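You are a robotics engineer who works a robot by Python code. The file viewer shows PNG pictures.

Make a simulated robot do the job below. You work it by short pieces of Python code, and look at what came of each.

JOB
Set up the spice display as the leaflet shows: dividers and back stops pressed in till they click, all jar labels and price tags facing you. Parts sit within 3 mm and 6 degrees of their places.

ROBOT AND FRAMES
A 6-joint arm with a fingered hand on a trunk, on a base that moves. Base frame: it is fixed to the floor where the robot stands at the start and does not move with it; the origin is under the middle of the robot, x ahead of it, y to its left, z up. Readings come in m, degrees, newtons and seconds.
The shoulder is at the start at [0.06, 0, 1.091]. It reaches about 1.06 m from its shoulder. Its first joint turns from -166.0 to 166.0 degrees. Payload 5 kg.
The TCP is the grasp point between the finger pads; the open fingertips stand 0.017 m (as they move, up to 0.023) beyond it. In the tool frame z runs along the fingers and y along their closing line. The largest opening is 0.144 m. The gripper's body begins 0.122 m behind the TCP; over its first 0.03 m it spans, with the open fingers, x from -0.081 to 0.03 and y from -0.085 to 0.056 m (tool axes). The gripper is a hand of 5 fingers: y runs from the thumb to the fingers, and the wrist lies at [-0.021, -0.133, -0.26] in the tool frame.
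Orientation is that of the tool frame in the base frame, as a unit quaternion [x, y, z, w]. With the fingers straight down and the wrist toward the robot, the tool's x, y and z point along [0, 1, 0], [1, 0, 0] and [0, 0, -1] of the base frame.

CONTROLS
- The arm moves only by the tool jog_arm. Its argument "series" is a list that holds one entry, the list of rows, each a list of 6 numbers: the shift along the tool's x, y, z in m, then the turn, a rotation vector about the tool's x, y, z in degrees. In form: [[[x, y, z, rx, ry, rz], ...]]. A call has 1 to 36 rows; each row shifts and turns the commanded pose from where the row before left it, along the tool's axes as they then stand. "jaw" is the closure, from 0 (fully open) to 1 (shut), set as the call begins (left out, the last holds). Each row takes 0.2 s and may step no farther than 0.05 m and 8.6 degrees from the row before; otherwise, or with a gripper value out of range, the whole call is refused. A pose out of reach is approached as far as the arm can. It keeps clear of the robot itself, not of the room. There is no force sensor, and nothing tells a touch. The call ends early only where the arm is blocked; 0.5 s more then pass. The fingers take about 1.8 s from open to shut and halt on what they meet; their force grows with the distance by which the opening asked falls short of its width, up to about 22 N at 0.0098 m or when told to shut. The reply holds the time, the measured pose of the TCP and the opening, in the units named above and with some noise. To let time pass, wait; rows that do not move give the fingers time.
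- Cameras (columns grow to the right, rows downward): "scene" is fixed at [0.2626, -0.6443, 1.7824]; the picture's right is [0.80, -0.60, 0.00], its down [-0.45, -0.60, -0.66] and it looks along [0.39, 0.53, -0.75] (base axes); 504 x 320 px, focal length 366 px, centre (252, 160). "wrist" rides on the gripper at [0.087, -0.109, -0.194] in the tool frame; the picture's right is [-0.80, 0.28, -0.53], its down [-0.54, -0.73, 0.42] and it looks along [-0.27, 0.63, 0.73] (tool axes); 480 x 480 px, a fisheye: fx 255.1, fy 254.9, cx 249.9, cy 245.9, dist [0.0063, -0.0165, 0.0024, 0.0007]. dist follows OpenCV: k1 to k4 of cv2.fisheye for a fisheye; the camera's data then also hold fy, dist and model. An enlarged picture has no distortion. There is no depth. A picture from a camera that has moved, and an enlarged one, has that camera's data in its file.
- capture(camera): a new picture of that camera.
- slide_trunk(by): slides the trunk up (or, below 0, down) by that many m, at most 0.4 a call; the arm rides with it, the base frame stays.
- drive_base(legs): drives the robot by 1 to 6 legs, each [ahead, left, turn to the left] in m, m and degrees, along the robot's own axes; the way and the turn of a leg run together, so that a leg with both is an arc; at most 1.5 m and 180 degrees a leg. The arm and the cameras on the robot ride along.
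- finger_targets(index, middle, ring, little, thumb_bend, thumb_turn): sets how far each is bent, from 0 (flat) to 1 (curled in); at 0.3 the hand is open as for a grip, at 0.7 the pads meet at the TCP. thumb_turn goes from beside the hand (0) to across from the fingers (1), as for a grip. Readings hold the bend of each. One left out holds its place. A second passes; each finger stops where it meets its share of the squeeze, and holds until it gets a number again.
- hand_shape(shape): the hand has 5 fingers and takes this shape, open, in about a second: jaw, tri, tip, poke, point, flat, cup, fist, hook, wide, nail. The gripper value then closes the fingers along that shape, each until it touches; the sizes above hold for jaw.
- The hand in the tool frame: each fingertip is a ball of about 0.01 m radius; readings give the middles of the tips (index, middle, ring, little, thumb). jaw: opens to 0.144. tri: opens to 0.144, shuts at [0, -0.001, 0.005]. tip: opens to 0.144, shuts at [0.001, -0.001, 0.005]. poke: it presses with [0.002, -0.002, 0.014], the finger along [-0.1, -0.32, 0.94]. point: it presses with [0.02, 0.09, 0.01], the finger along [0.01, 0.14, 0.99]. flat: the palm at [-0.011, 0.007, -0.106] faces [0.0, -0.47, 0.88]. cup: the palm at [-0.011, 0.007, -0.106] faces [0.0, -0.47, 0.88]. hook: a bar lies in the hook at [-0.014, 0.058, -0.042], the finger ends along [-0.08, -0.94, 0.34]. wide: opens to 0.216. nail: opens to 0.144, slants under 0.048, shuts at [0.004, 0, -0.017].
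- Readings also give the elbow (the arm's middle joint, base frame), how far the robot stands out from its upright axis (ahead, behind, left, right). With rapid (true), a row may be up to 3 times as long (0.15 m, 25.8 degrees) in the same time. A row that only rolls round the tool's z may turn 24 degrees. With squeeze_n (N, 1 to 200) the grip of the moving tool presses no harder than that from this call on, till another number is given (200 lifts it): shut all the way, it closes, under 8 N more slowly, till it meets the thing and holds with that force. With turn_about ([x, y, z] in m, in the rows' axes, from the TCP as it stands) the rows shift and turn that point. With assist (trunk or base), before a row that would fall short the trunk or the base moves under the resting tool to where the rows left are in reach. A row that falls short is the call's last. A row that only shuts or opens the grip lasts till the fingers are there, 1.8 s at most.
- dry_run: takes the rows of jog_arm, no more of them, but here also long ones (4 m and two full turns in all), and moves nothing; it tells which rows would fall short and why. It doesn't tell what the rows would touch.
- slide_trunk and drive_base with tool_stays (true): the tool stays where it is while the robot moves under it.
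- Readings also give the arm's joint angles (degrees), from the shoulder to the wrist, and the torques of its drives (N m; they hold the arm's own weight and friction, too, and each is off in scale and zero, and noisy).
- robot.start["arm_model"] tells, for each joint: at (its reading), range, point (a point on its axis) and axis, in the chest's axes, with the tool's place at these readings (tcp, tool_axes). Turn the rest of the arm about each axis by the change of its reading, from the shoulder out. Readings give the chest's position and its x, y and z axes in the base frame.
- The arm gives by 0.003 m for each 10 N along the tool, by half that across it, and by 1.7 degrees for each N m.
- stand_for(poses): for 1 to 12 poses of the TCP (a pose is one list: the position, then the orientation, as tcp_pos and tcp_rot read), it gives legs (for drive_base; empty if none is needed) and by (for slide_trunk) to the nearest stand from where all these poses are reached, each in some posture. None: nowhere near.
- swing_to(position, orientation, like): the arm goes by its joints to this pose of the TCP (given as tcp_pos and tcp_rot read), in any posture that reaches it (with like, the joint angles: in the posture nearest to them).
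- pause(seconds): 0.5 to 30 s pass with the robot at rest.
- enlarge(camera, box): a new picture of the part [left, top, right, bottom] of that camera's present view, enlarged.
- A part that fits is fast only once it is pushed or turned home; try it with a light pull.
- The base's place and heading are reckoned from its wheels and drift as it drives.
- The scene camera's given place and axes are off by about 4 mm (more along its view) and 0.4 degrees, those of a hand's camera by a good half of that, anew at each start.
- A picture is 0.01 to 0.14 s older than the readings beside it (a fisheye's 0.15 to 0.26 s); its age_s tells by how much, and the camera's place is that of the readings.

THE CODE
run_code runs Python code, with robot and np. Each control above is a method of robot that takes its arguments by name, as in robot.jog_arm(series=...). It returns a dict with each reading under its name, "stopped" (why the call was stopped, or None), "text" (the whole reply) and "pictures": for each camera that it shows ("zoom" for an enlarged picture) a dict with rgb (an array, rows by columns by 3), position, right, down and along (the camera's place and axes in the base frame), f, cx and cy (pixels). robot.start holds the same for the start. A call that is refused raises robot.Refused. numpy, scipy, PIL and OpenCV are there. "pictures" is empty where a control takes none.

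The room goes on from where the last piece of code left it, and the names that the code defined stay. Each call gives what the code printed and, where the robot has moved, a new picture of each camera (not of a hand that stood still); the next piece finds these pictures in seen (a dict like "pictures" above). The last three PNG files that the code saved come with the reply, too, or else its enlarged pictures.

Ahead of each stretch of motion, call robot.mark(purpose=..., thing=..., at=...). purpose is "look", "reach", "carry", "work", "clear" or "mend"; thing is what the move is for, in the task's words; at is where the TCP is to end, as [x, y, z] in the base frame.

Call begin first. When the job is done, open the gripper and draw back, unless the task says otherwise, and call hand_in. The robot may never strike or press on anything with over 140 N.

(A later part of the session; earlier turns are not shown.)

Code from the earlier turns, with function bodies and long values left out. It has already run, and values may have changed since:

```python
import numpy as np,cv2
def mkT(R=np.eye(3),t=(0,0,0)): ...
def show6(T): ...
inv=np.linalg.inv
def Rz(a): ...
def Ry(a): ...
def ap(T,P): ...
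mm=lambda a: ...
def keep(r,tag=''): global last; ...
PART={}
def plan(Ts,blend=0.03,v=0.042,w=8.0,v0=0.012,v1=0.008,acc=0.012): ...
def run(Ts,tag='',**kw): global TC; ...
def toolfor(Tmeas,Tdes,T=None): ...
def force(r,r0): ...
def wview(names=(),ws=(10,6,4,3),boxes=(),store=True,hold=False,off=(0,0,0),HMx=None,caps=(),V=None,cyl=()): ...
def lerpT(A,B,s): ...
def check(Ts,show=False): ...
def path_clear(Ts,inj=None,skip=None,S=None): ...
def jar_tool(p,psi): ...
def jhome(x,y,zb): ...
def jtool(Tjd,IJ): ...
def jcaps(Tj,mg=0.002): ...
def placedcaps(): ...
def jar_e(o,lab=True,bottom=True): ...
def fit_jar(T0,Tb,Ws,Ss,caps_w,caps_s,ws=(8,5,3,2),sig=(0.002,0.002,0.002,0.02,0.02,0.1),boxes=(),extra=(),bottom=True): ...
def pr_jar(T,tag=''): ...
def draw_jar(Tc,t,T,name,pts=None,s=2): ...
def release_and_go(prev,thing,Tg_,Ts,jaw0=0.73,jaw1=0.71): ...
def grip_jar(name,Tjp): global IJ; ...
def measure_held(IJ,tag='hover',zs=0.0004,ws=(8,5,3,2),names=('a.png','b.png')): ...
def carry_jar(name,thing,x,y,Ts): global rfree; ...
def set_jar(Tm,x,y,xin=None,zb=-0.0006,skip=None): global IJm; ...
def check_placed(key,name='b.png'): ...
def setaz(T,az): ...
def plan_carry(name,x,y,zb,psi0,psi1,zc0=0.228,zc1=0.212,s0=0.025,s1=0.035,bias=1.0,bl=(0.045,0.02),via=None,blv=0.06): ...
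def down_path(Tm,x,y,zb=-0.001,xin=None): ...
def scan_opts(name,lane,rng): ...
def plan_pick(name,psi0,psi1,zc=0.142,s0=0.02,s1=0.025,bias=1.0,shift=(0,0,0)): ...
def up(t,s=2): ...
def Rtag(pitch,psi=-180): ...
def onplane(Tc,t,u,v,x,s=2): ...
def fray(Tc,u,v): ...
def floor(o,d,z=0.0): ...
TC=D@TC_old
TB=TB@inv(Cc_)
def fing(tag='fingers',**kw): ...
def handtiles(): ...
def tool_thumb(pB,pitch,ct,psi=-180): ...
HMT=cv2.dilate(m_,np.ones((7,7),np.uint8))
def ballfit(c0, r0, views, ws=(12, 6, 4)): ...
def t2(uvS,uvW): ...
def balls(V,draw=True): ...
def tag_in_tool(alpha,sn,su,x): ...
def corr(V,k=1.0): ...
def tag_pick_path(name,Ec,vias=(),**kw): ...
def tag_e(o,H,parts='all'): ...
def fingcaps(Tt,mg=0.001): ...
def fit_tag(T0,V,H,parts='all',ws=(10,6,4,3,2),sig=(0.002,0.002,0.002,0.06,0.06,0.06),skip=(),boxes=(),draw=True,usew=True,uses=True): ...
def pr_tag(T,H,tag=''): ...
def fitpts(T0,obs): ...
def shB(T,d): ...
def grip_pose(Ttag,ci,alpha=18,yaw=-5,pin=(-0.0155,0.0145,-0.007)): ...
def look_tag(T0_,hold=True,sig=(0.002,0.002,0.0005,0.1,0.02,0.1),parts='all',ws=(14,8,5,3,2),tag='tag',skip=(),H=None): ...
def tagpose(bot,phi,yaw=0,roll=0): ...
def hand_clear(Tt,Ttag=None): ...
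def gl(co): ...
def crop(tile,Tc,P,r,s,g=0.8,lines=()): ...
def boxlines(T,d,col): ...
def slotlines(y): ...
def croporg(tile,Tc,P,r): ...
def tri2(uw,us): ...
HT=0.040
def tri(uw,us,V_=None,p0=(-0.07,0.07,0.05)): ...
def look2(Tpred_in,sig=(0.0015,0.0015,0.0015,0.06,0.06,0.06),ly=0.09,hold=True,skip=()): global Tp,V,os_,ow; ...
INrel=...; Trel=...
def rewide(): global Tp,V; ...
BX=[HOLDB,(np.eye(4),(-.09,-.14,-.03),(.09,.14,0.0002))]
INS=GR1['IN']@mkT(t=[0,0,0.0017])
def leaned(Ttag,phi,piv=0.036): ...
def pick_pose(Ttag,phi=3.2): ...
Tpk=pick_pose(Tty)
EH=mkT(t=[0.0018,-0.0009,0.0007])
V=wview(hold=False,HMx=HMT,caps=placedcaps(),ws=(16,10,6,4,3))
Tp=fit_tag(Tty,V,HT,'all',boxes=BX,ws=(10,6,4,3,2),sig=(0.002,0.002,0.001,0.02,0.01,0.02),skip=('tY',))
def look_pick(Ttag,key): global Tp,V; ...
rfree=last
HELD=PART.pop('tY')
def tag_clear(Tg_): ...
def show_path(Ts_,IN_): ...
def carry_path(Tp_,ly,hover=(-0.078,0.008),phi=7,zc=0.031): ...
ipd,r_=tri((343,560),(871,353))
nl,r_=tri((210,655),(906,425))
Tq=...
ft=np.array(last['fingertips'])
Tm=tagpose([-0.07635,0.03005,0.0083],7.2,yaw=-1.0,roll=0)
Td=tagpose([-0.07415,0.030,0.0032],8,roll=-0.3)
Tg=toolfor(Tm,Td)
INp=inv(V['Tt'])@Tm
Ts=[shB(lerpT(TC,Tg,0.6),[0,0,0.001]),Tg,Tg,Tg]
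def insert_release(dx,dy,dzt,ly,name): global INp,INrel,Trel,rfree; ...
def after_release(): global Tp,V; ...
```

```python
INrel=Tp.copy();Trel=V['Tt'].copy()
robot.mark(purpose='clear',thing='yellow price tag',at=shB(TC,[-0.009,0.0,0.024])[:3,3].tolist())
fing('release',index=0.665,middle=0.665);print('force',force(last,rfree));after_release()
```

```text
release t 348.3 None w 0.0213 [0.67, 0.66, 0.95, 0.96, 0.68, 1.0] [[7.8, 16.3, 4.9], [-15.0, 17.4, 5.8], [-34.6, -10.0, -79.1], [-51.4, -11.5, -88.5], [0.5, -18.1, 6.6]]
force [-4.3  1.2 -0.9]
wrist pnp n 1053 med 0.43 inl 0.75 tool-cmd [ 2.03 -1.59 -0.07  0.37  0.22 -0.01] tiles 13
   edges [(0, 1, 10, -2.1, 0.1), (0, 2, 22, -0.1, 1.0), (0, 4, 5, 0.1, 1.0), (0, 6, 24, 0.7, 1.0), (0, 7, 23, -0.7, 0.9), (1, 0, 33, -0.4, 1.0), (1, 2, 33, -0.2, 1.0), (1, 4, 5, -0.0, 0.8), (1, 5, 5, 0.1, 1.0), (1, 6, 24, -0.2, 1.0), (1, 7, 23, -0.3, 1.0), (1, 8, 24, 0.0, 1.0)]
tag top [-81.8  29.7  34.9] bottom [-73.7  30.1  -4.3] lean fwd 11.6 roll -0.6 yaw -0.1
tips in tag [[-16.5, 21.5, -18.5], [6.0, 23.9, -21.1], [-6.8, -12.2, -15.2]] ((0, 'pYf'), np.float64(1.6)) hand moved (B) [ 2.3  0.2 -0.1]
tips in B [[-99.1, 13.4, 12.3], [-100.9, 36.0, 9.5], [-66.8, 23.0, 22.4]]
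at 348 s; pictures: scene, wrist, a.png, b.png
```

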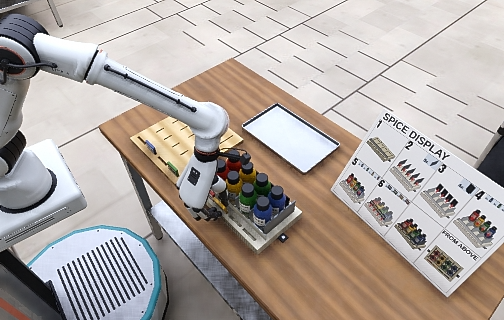

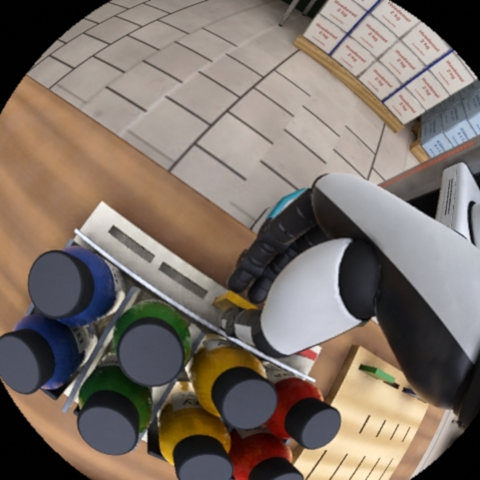

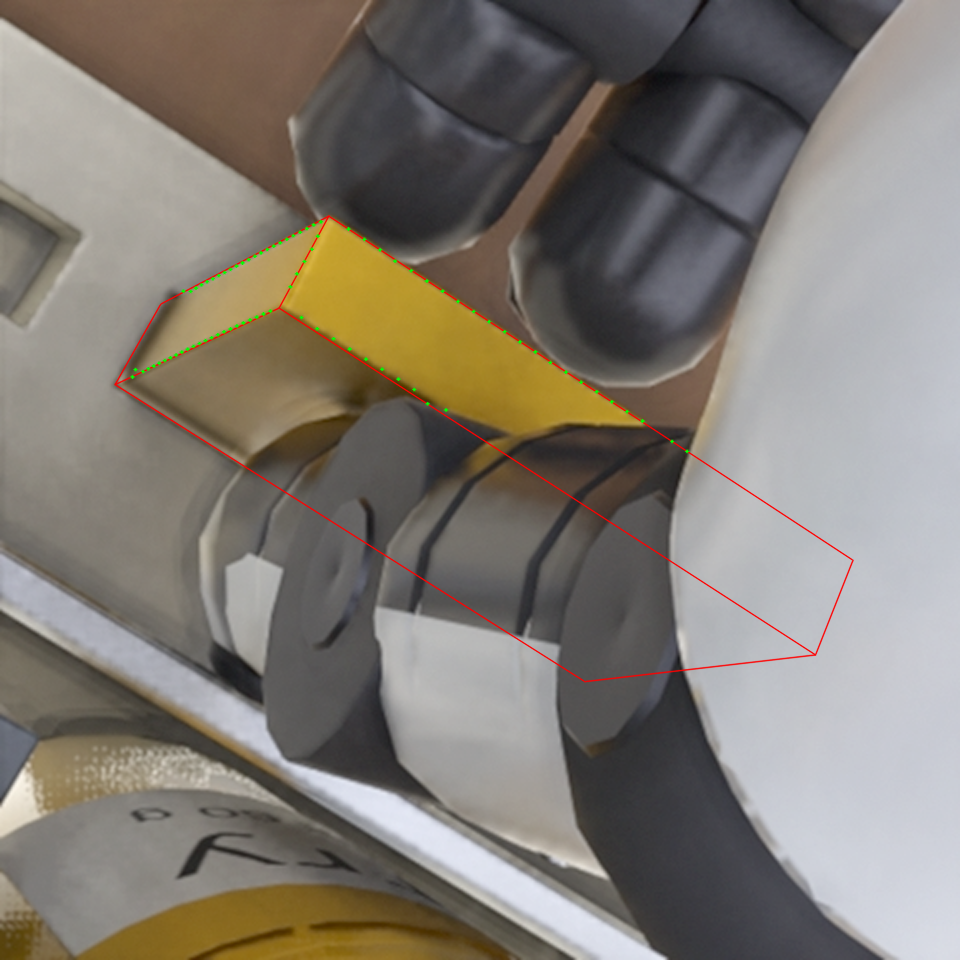

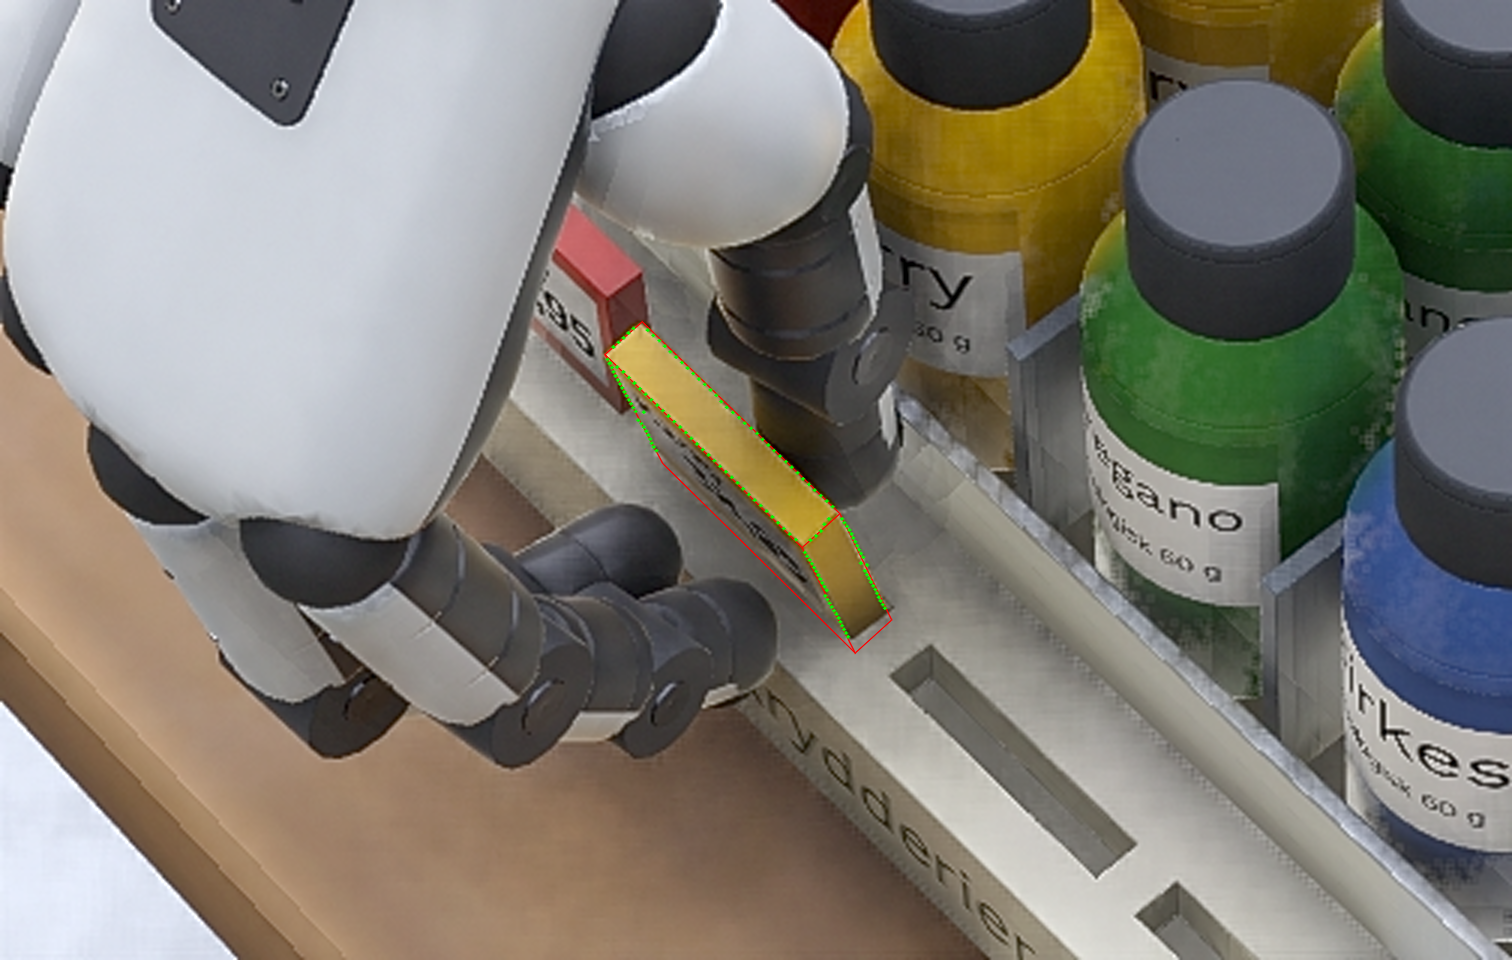

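```python
def pitch_about(T,pB,deg,d=(0,0,0)):
    M_=mkT(t=np.array(pB)+d)@mkT(Ry(-deg))@mkT(t=-np.array(pB));return TB@M_@inv(TB)@T
def ease_lift(back,ly,name,pit=2.5,top=0.026,fwd=0.011):
    global V,Tp
    pth=ap(V['Tt'],np.array(last['fingertips'])[4]);Tr=TC.copy()
    seq=[(0.55,[back*0.5,0,0.0002]),(1,[back,0,0.001]),(1,[back,0,0.004]),(1,[back-0.0004,0,0.010]),(1,[back-0.001,0.0005,0.017]),(1,[back-0.004,0.001,top-0.003]),(1,[back-fwd,0.002,top])]
    Ts=[pitch_about(Tr,pth,pit*a_,d_) for a_,d_ in seq];Ts+=[Ts[-1]]*2
    print('pitch',np.degrees(np.arcsin((inv(TB)@Tr)[0,2])).round(1),'->',np.degrees(np.arcsin((inv(TB)@Ts[-1])[0,2])).round(1))
    assert (inv(TB)@Ts[-1])[0,2]>(inv(TB)@Tr)[0,2]
    run(Ts,'clear');print(mm(last['fingertips'][4]),last['bend'])
    V=wview(hold=True,HMx=HMT,caps=placedcaps(),ws=(16,10,6,4,3))
    Tp=fit_tag(tagpose([-0.074,ly,-0.0084],0),V,HT,'all',boxes=BX,ws=(8,6,4,3,2),sig=(0.002,0.002,0.002,0.08,0.06,0.03));pr_tag(Tp,HT,name)
    print('tips in tag',mm(ap(inv(Tp)@V['Tt'],np.array(last['fingertips'])[[0,1,4]])).tolist(),hand_clear(V['Tt']))
ease_lift(0.002,0.03,'yellow')
```

```text
pitch 20.6 -> 23.1
clear t 350.4 stopped None read-cmd(tool) [ 1.4   3.09 -3.04 -0.12  0.24 -0.22] w 0.0218 q [ 38.1  24.6  98.4 -36.   76.1 119.4] chest z 1.0901
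[  0.9 -19.4   4.6] [0.66, 0.66, 0.95, 0.96, 0.66, 1.0]
wrist pnp n 1333 med 0.46 inl 0.84 tool-cmd [ 1.85 -0.75  0.93  0.02  0.21 -0.4 ] tiles 13
   edges [(0, 1, 8, 0.0, 1.0), (0, 2, 7, 1.7, 0.3), (0, 4, 5, -0.2, 1.0), (0, 6, 21, 0.2, 1.0), (0, 7, 21, 0.2, 1.0), (1, 0, 10, 0.1, 1.0), (1, 2, 11, -0.0, 0.7), (1, 4, 5, 0.2, 1.0), (1, 5, 5, -0.0, 1.0), (1, 6, 21, -0.5, 0.9), (1, 7, 14, -0.0, 1.0), (1, 8, 21, 0.0, 0.9)]
yellow top [-74.1  30.4  31.4] bottom [-74.   30.6  -8.6] lean fwd 0.0 roll -0.2 yaw -0.3
tips in tag [[-16.6, 34.2, 3.4], [7.8, 36.5, 0.6], [-5.3, 1.7, 18.0]] ((10, 'pYf'), np.float64(22.5))
at 350 s; pictures: scene, wrist, a.png, b.png
```

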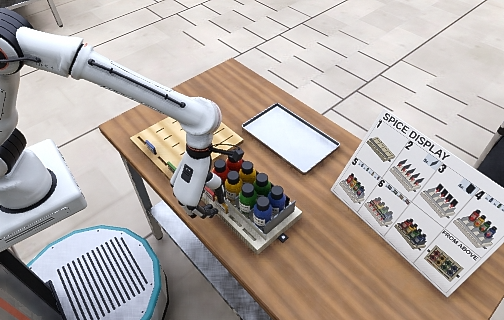

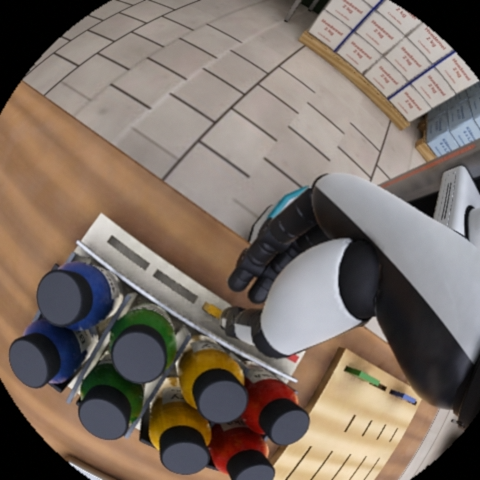

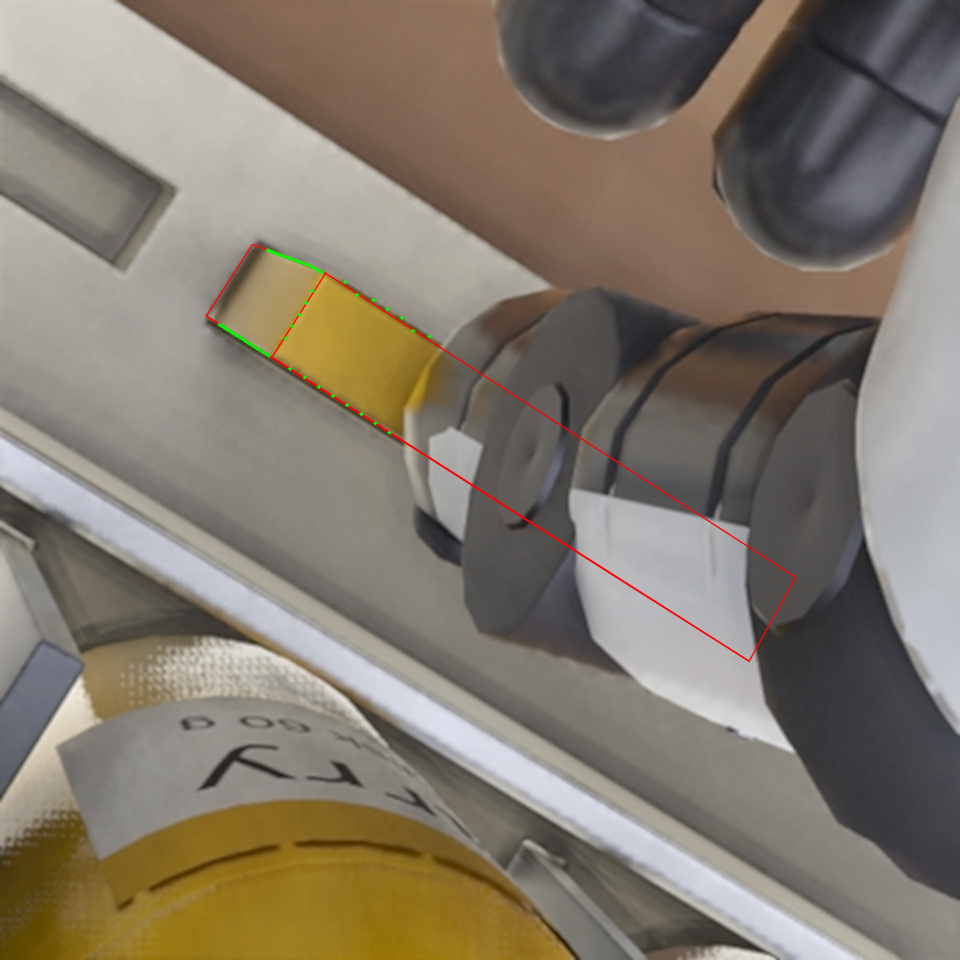

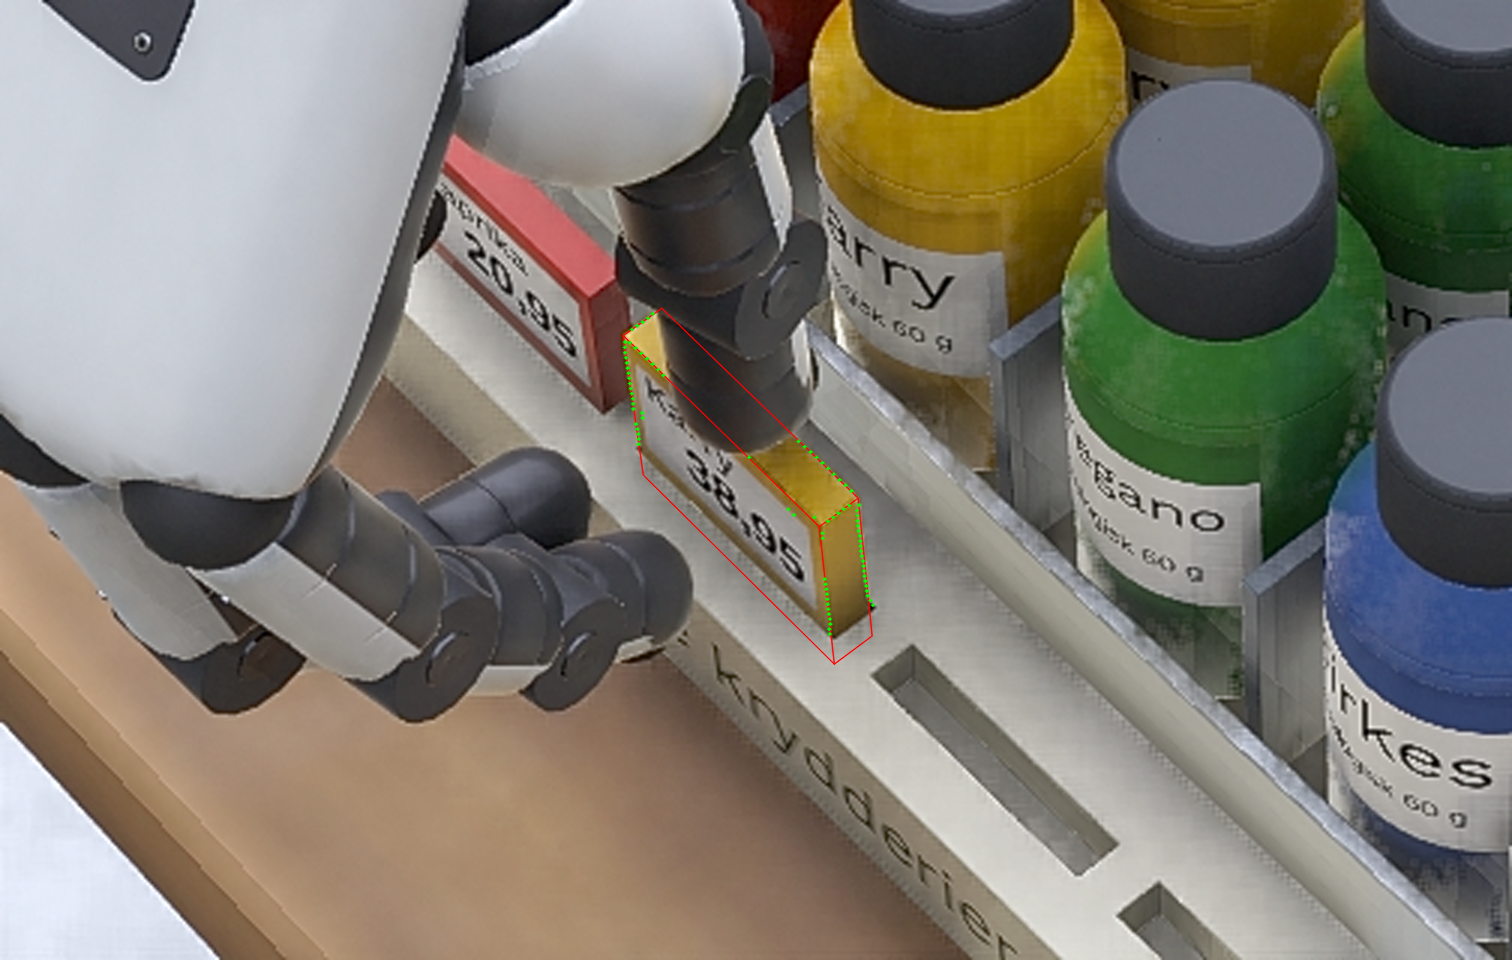

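```python
PART['T2']=(mkT(Rz(90),Tp[:3,3]),(0.05,0.008,0.040))
def reach_tag(key,name,go=True):
    global Tpk,Ttg
    Ttg=PART[key][0];Tpk=mkT(t=[0.0008,0,0.0025])@pick_pose(Ttg)
    Thov=TB@mkT(t=[-0.0045,0,0.028])@Tpk@inv(EH)
    T_a=shB(TC,[-0.013,0.014,0.005]);y0=(inv(TB)@TC)[1,3];y1=(inv(TB)@Thov)[1,3]
    s_=(0.15-y0)/(y1-y0);Tm_=inv(TB)@lerpT(TC,Thov,s_);Tm_[0,3]=(inv(TB)@T_a)[0,3]-0.002;Tm_[2,3]=(inv(TB)@T_a)[2,3]
    Ts=plan([TC,T_a,TB@Tm_,Thov],blend=0.02,v=0.045,v0=0.012,v1=0.010,acc=0.013)
    Ec=inv(TC)@TB@V['Tt'];cl=[hand_clear(inv(TB)@T@Ec)[0] for T in Ts];print(cl)
    if check(Ts) and min(cl)[0]>=5 and go:
        robot.mark(purpose='reach',thing=name,at=(TB@Tpk)[:3,3].tolist())
        run(Ts,'reach')
        fing('shape',index=0.741,middle=0.741,thumb_bend=0.58)
        look_pick(Ttg,key)
        Ec=inv(TC)@TB@V['Tt'];Tgr=TB@Tpk@inv(Ec)
        print('move (B)',mm(inv(TB)[:3,:3]@(Tgr[:3,3]-TC[:3,3])),show6(inv(TC)@Tgr))
        print('tips in nominal tag',mm(ap(inv(Ttg)@V['Tt'],np.array(last['fingertips'])[[0,1,4]])).tolist())
reach_tag('tG','green price tag')
```

```text
[(10, 'T2'), (14, 'T2'), (14, 'T1'), (14, 'T1'), (28, 'T1'), (38, 'tG'), (23, 'tG'), (13, 'tG'), (10, 'tG'), (8, 'tG')]
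rows 10 end [ 16.  10. 121. -33.  76. 142.] max step [4. 3. 4. 1. 1. 4.] min|j5| 75.0 elbow 98.0 121.0 err 0.0
every row is in reach
reach t 353.2 stopped None read-cmd(tool) [ 1.69  1.56 -2.51  0.34  0.16  0.01] w 0.0219 q [ 16.3   9.3 121.8 -33.5  76.2 142.2] chest z 1.0911
shape t 354.2 None w 0.0212 [0.73, 0.74, 0.95, 0.96, 0.58, 1.0] [[8.8, -0.7, -0.6], [-14.8, 0.2, -3.4], [-34.6, -10.0, -79.1], [-51.4, -11.5, -88.5], [-0.5, -36.2, 3.9]]
wrist pnp n 1414 med 0.3 inl 0.74 tool-cmd [ 1.98  0.1  -0.45  0.3   0.03 -0.14] tiles 11
   edges [(0, 1, 13, 0.2, 1.0), (0, 2, 28, 0.0, 1.0), (0, 4, 5, 0.7, 0.8), (0, 6, 20, -0.3, 0.8), (0, 7, 21, -0.3, 0.6), (1, 0, 33, -0.1, 1.0), (1, 2, 11, -0.8, 1.0), (1, 4, 5, -0.6, 0.6), (1, 5, 3, -0.1, 1.0), (1, 6, 21, -0.2, 1.0), (1, 7, 21, 2.5, 0.1)]
tG top [-94.8 252.6  17. ] bottom [-95.1 252.9 -23. ] lean fwd -0.5 roll -0.4 yaw -0.1
tips in tag [[-17.7, 17.9, 21.1], [5.9, 20.3, 21.5], [-6.9, -16.8, 27.8]] [0.73, 0.74, 0.95, 0.96, 0.58, 1.0]
move (B) [  5.8   0.2 -28.8] [-2.09  3.63 29.06 -0.3  -0.03  0.14]
tips in nominal tag [[-17.2, 17.6, 20.6], [6.4, 20.0, 21.2], [-6.5, -17.1, 27.1]]
at 354 s; pictures: scene, wrist, a.png, b.png
```

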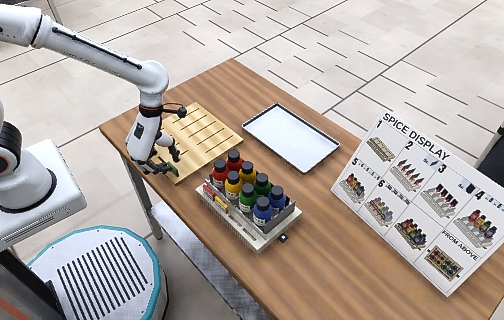

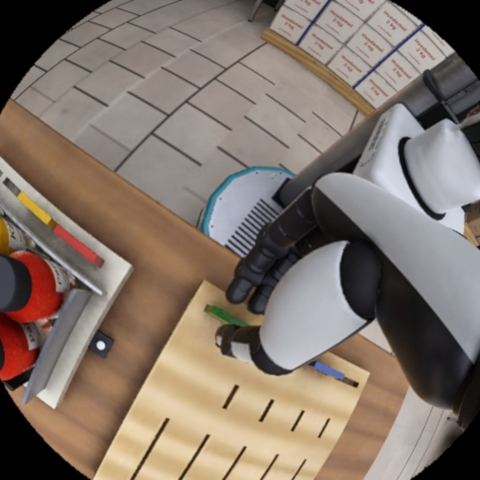

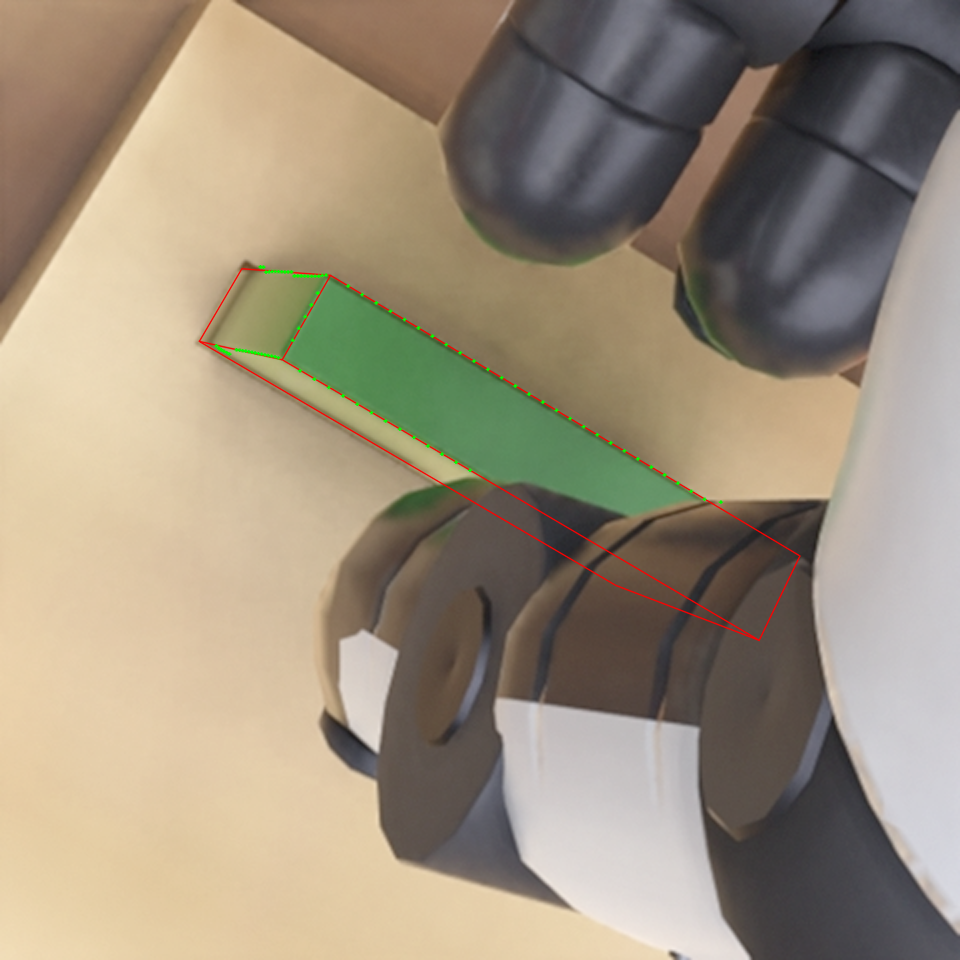

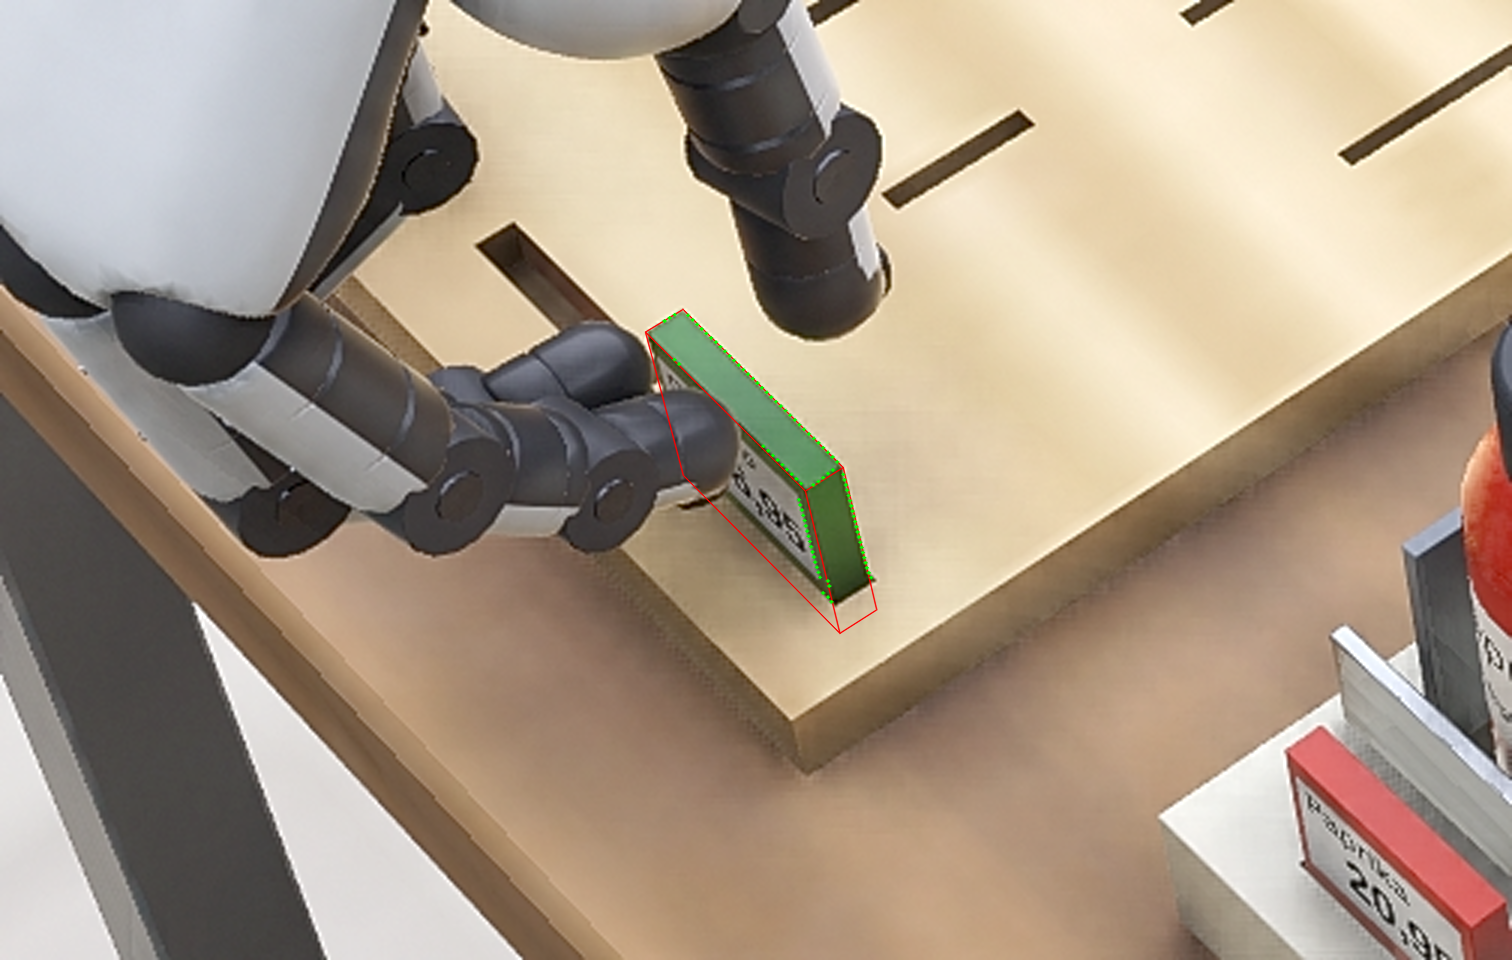

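```python
def pinch(dx,dy,dzt,key,tb=0.66):
    global rfree,INp
    Tr=TC.copy()
    Ts=[shB(Tr,d_) for d_ in ([0.0010,dy*0.4,-0.004],[dx-0.0034,dy,-0.012],[dx-0.0033,dy,-0.020],[dx-0.0026,dy,-dzt+0.0018],[dx,dy,-dzt])];Ts+=[Ts[-1]]
    run(Ts,'down');print(mm(np.array(last['fingertips'])[[0,1,4]]).tolist());rfree=last
    fing('pinch',thumb_bend=tb);print('force',force(last,rfree))
    look_pick(leaned(Ttg,4),key);print('vs wanted',show6(inv(INS)@inv(V['Tt'])@Tp),'pitch',np.degrees(np.arcsin(V['Tt'][0,2])).round(1))
    INp=inv(V['Tt'])@Tp
pinch(0.0054,0.0005,0.0284,'tG')
```

```text
down t 355.9 stopped None read-cmd(tool) [ 1.31  1.59 -0.75  0.34  0.16  0.01] w 0.0203 q [ 15.9  13.  121.9 -32.3  71.6 145. ] chest z 1.0911
[[7.6, -3.1, -2.1], [-15.0, -1.5, -5.5], [0.2, -35.9, 5.0]]
pinch t 357.1 None w 0.011 [0.73, 0.74, 0.95, 0.96, 0.7, 1.0] [[7.0, -0.7, -0.8], [-15.0, -1.0, -3.7], [-34.6, -10.0, -79.1], [-51.4, -11.5, -88.5], [-0.1, -24.9, 7.2]]
force [-0.4  0.1 -3. ]
wrist pnp n 1190 med 0.32 inl 0.72 tool-cmd [ 1.85 -0.77 -0.6   0.32  0.04 -0.1 ] tiles 12
   edges [(0, 1, 6, 0.8, 0.5), (0, 2, 11, -1.6, 0.3), (0, 4, 5, 0.2, 1.0), (0, 6, 19, -0.0, 0.9), (0, 7, 21, 0.0, 1.0), (1, 0, 23, -0.4, 0.9), (1, 2, 22, -0.2, 1.0), (1, 4, 5, -0.1, 1.0), (1, 5, 5, 0.2, 1.0), (1, 6, 21, -0.6, 1.0), (1, 7, 19, -0.0, 0.8), (1, 8, 7, -0.3, 0.6)]
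tG top [-94.6 252.   16.9] bottom [-94.9 252.3 -23.1] lean fwd -0.4 roll -0.3 yaw 0.6
tips in tag [[-14.7, 12.0, -6.8], [7.4, 13.0, -5.7], [-7.2, -13.4, -6.9]] [0.73, 0.74, 0.95, 0.96, 0.7, 1.0]
vs wanted [-0.5  -0.97 -3.93  3.89 -0.39  0.47] pitch 19.0
at 357 s; pictures: scene, wrist, a.png, b.png
```

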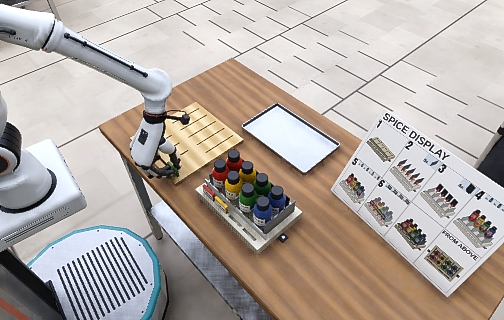

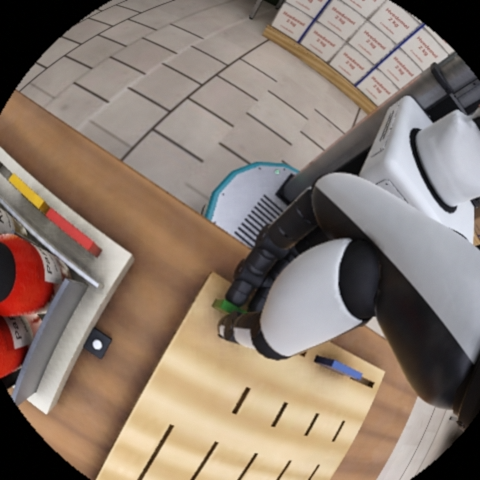

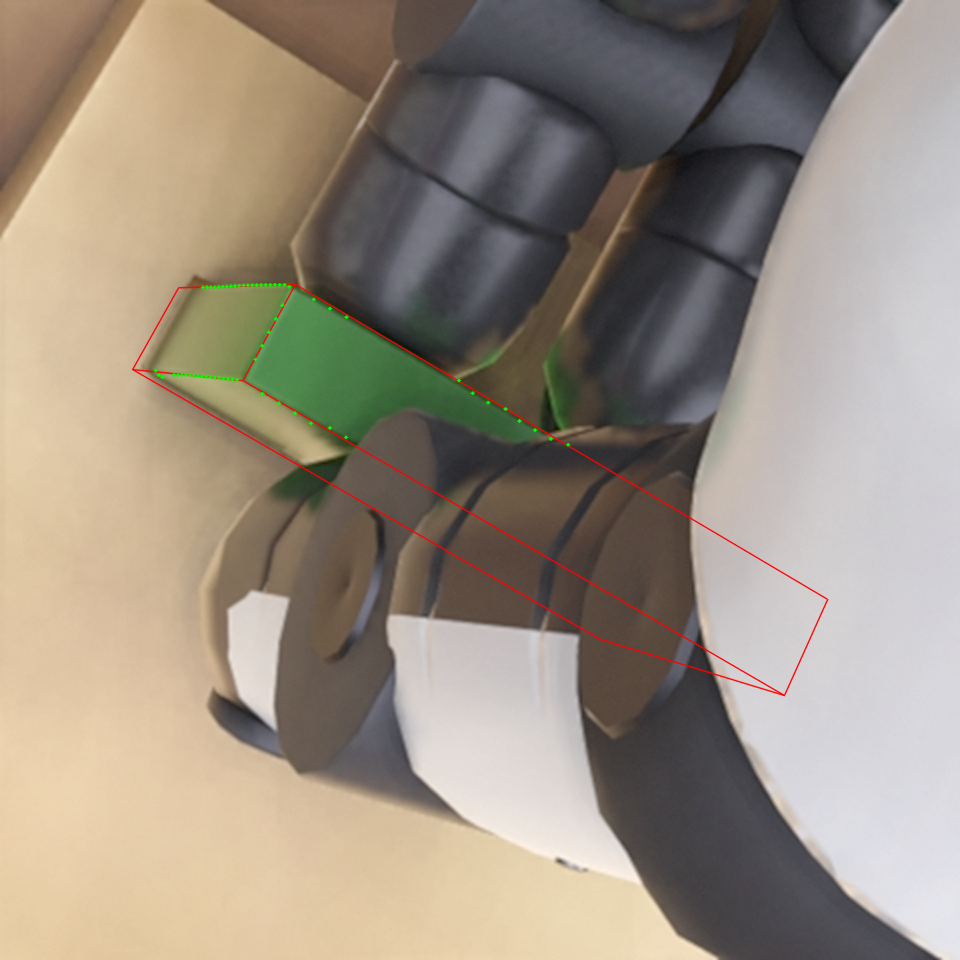

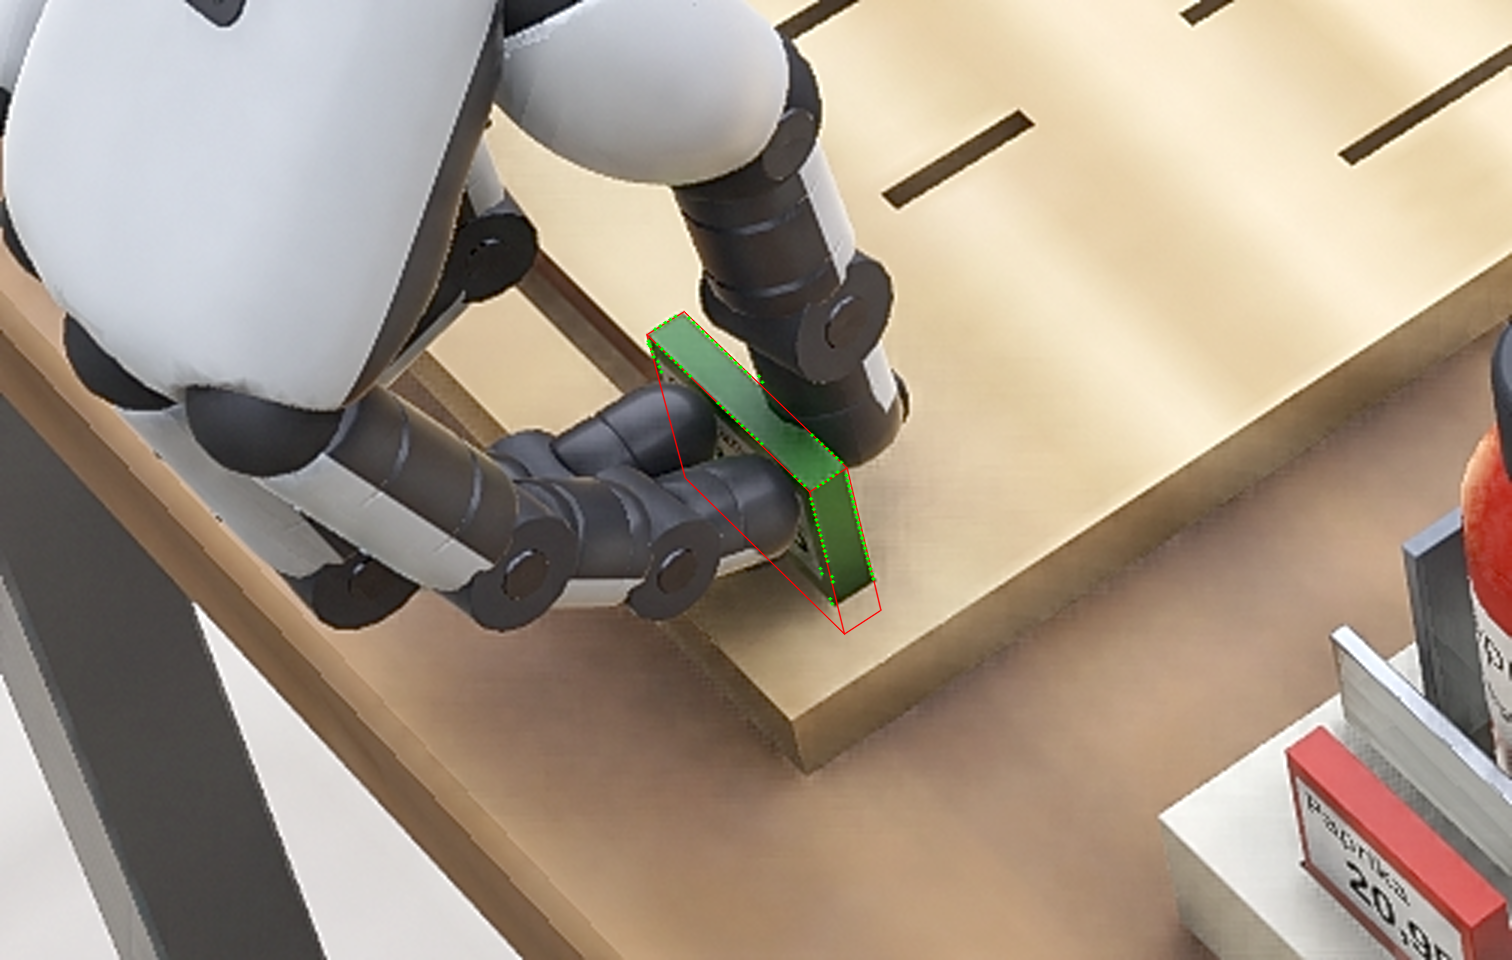

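```python
def lift_tag(key,name,ly,dx=0.0):
    global HELD,INp
    HELD=PART.pop(key);hy=HELD[0][1,3]
    robot.mark(purpose='carry',thing=name,at=(TB@np.r_[-0.085,ly,0.03,1])[:3].tolist())
    Tr=TC.copy()
    Ts=[shB(Tr,d_) for d_ in ([dx*0.4,0,0.0002],[dx*0.8,0,0.0007],[dx,0,0.002],[dx,0,0.006],[dx,0,0.013],[dx,0,0.021])];Ts+=[Ts[-1]]*2
    run(Ts,'lift')
    look2(INp,sig=(0.002,0.002,0.002,0.1,0.06,0.1),ly=hy);print('in-hand change',show6(inv(INp)@inv(V['Tt'])@Tp),'pitch',np.degrees(np.arcsin(V['Tt'][0,2])).round(1),mm(np.array(last['fingertips'])[[0,1,4]]).tolist())
    INp=inv(V['Tt'])@Tp
lift_tag('tG','green price tag',-0.03,dx=0.0006)
```

```text
lift t 359.0 stopped None read-cmd(tool) [ 0.84  1.22 -1.93  0.02  0.14  0.  ] w 0.0107 q [ 15.9  11.  120.9 -33.2  75.4 143.1] chest z 1.0911
wrist pnp n 1587 med 0.31 inl 0.73 tool-cmd [ 1.95 -0.85  1.03  0.09  0.04 -0.14] tiles 13
   edges [(0, 0, 8, 0.2, 1.0), (0, 1, 7, -0.1, 1.0), (0, 2, 8, -0.2, 0.9), (0, 3, 5, 0.6, 1.0), (0, 4, 5, 1.3, 0.4), (0, 6, 26, 0.4, 0.7), (0, 7, 26, -0.3, 1.0), (1, 0, 22, -0.3, 1.0), (1, 1, 13, -0.6, 0.8), (1, 2, 15, -0.3, 0.8), (1, 3, 5, -0.8, 1.0), (1, 4, 5, 0.1, 0.8), (1, 5, 5, 0.8, 1.0), (1, 6, 26, -0.7, 0.8), (1, 7, 25, 0.4, 1.0), (1, 8, 7, 0.4, 1.0)]
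tag top [-95.2 251.   35.6] bottom [-90.7 252.2  -4.2] lean fwd 6.4 roll -1.9 yaw -1.8
right end bottom [-91.5 227.3  -5. ] left end bottom [-89.9 277.2  -3.3]
tips in tag [[-16.8, 12.1, -5.0], [5.9, 11.7, -3.5], [-6.7, -12.5, -6.4]] [0.73, 0.74, 0.95, 0.96, 0.68, 1.0]
in-hand change [-0.8   1.83 -0.83 -7.1  -1.5  -2.52] pitch 18.8 [[9.1, 1.6, -0.4], [-13.3, -1.2, -3.6], [0.6, -23.0, 5.5]]
at 359 s; pictures: scene, wrist, a.png, b.png, c.png
```

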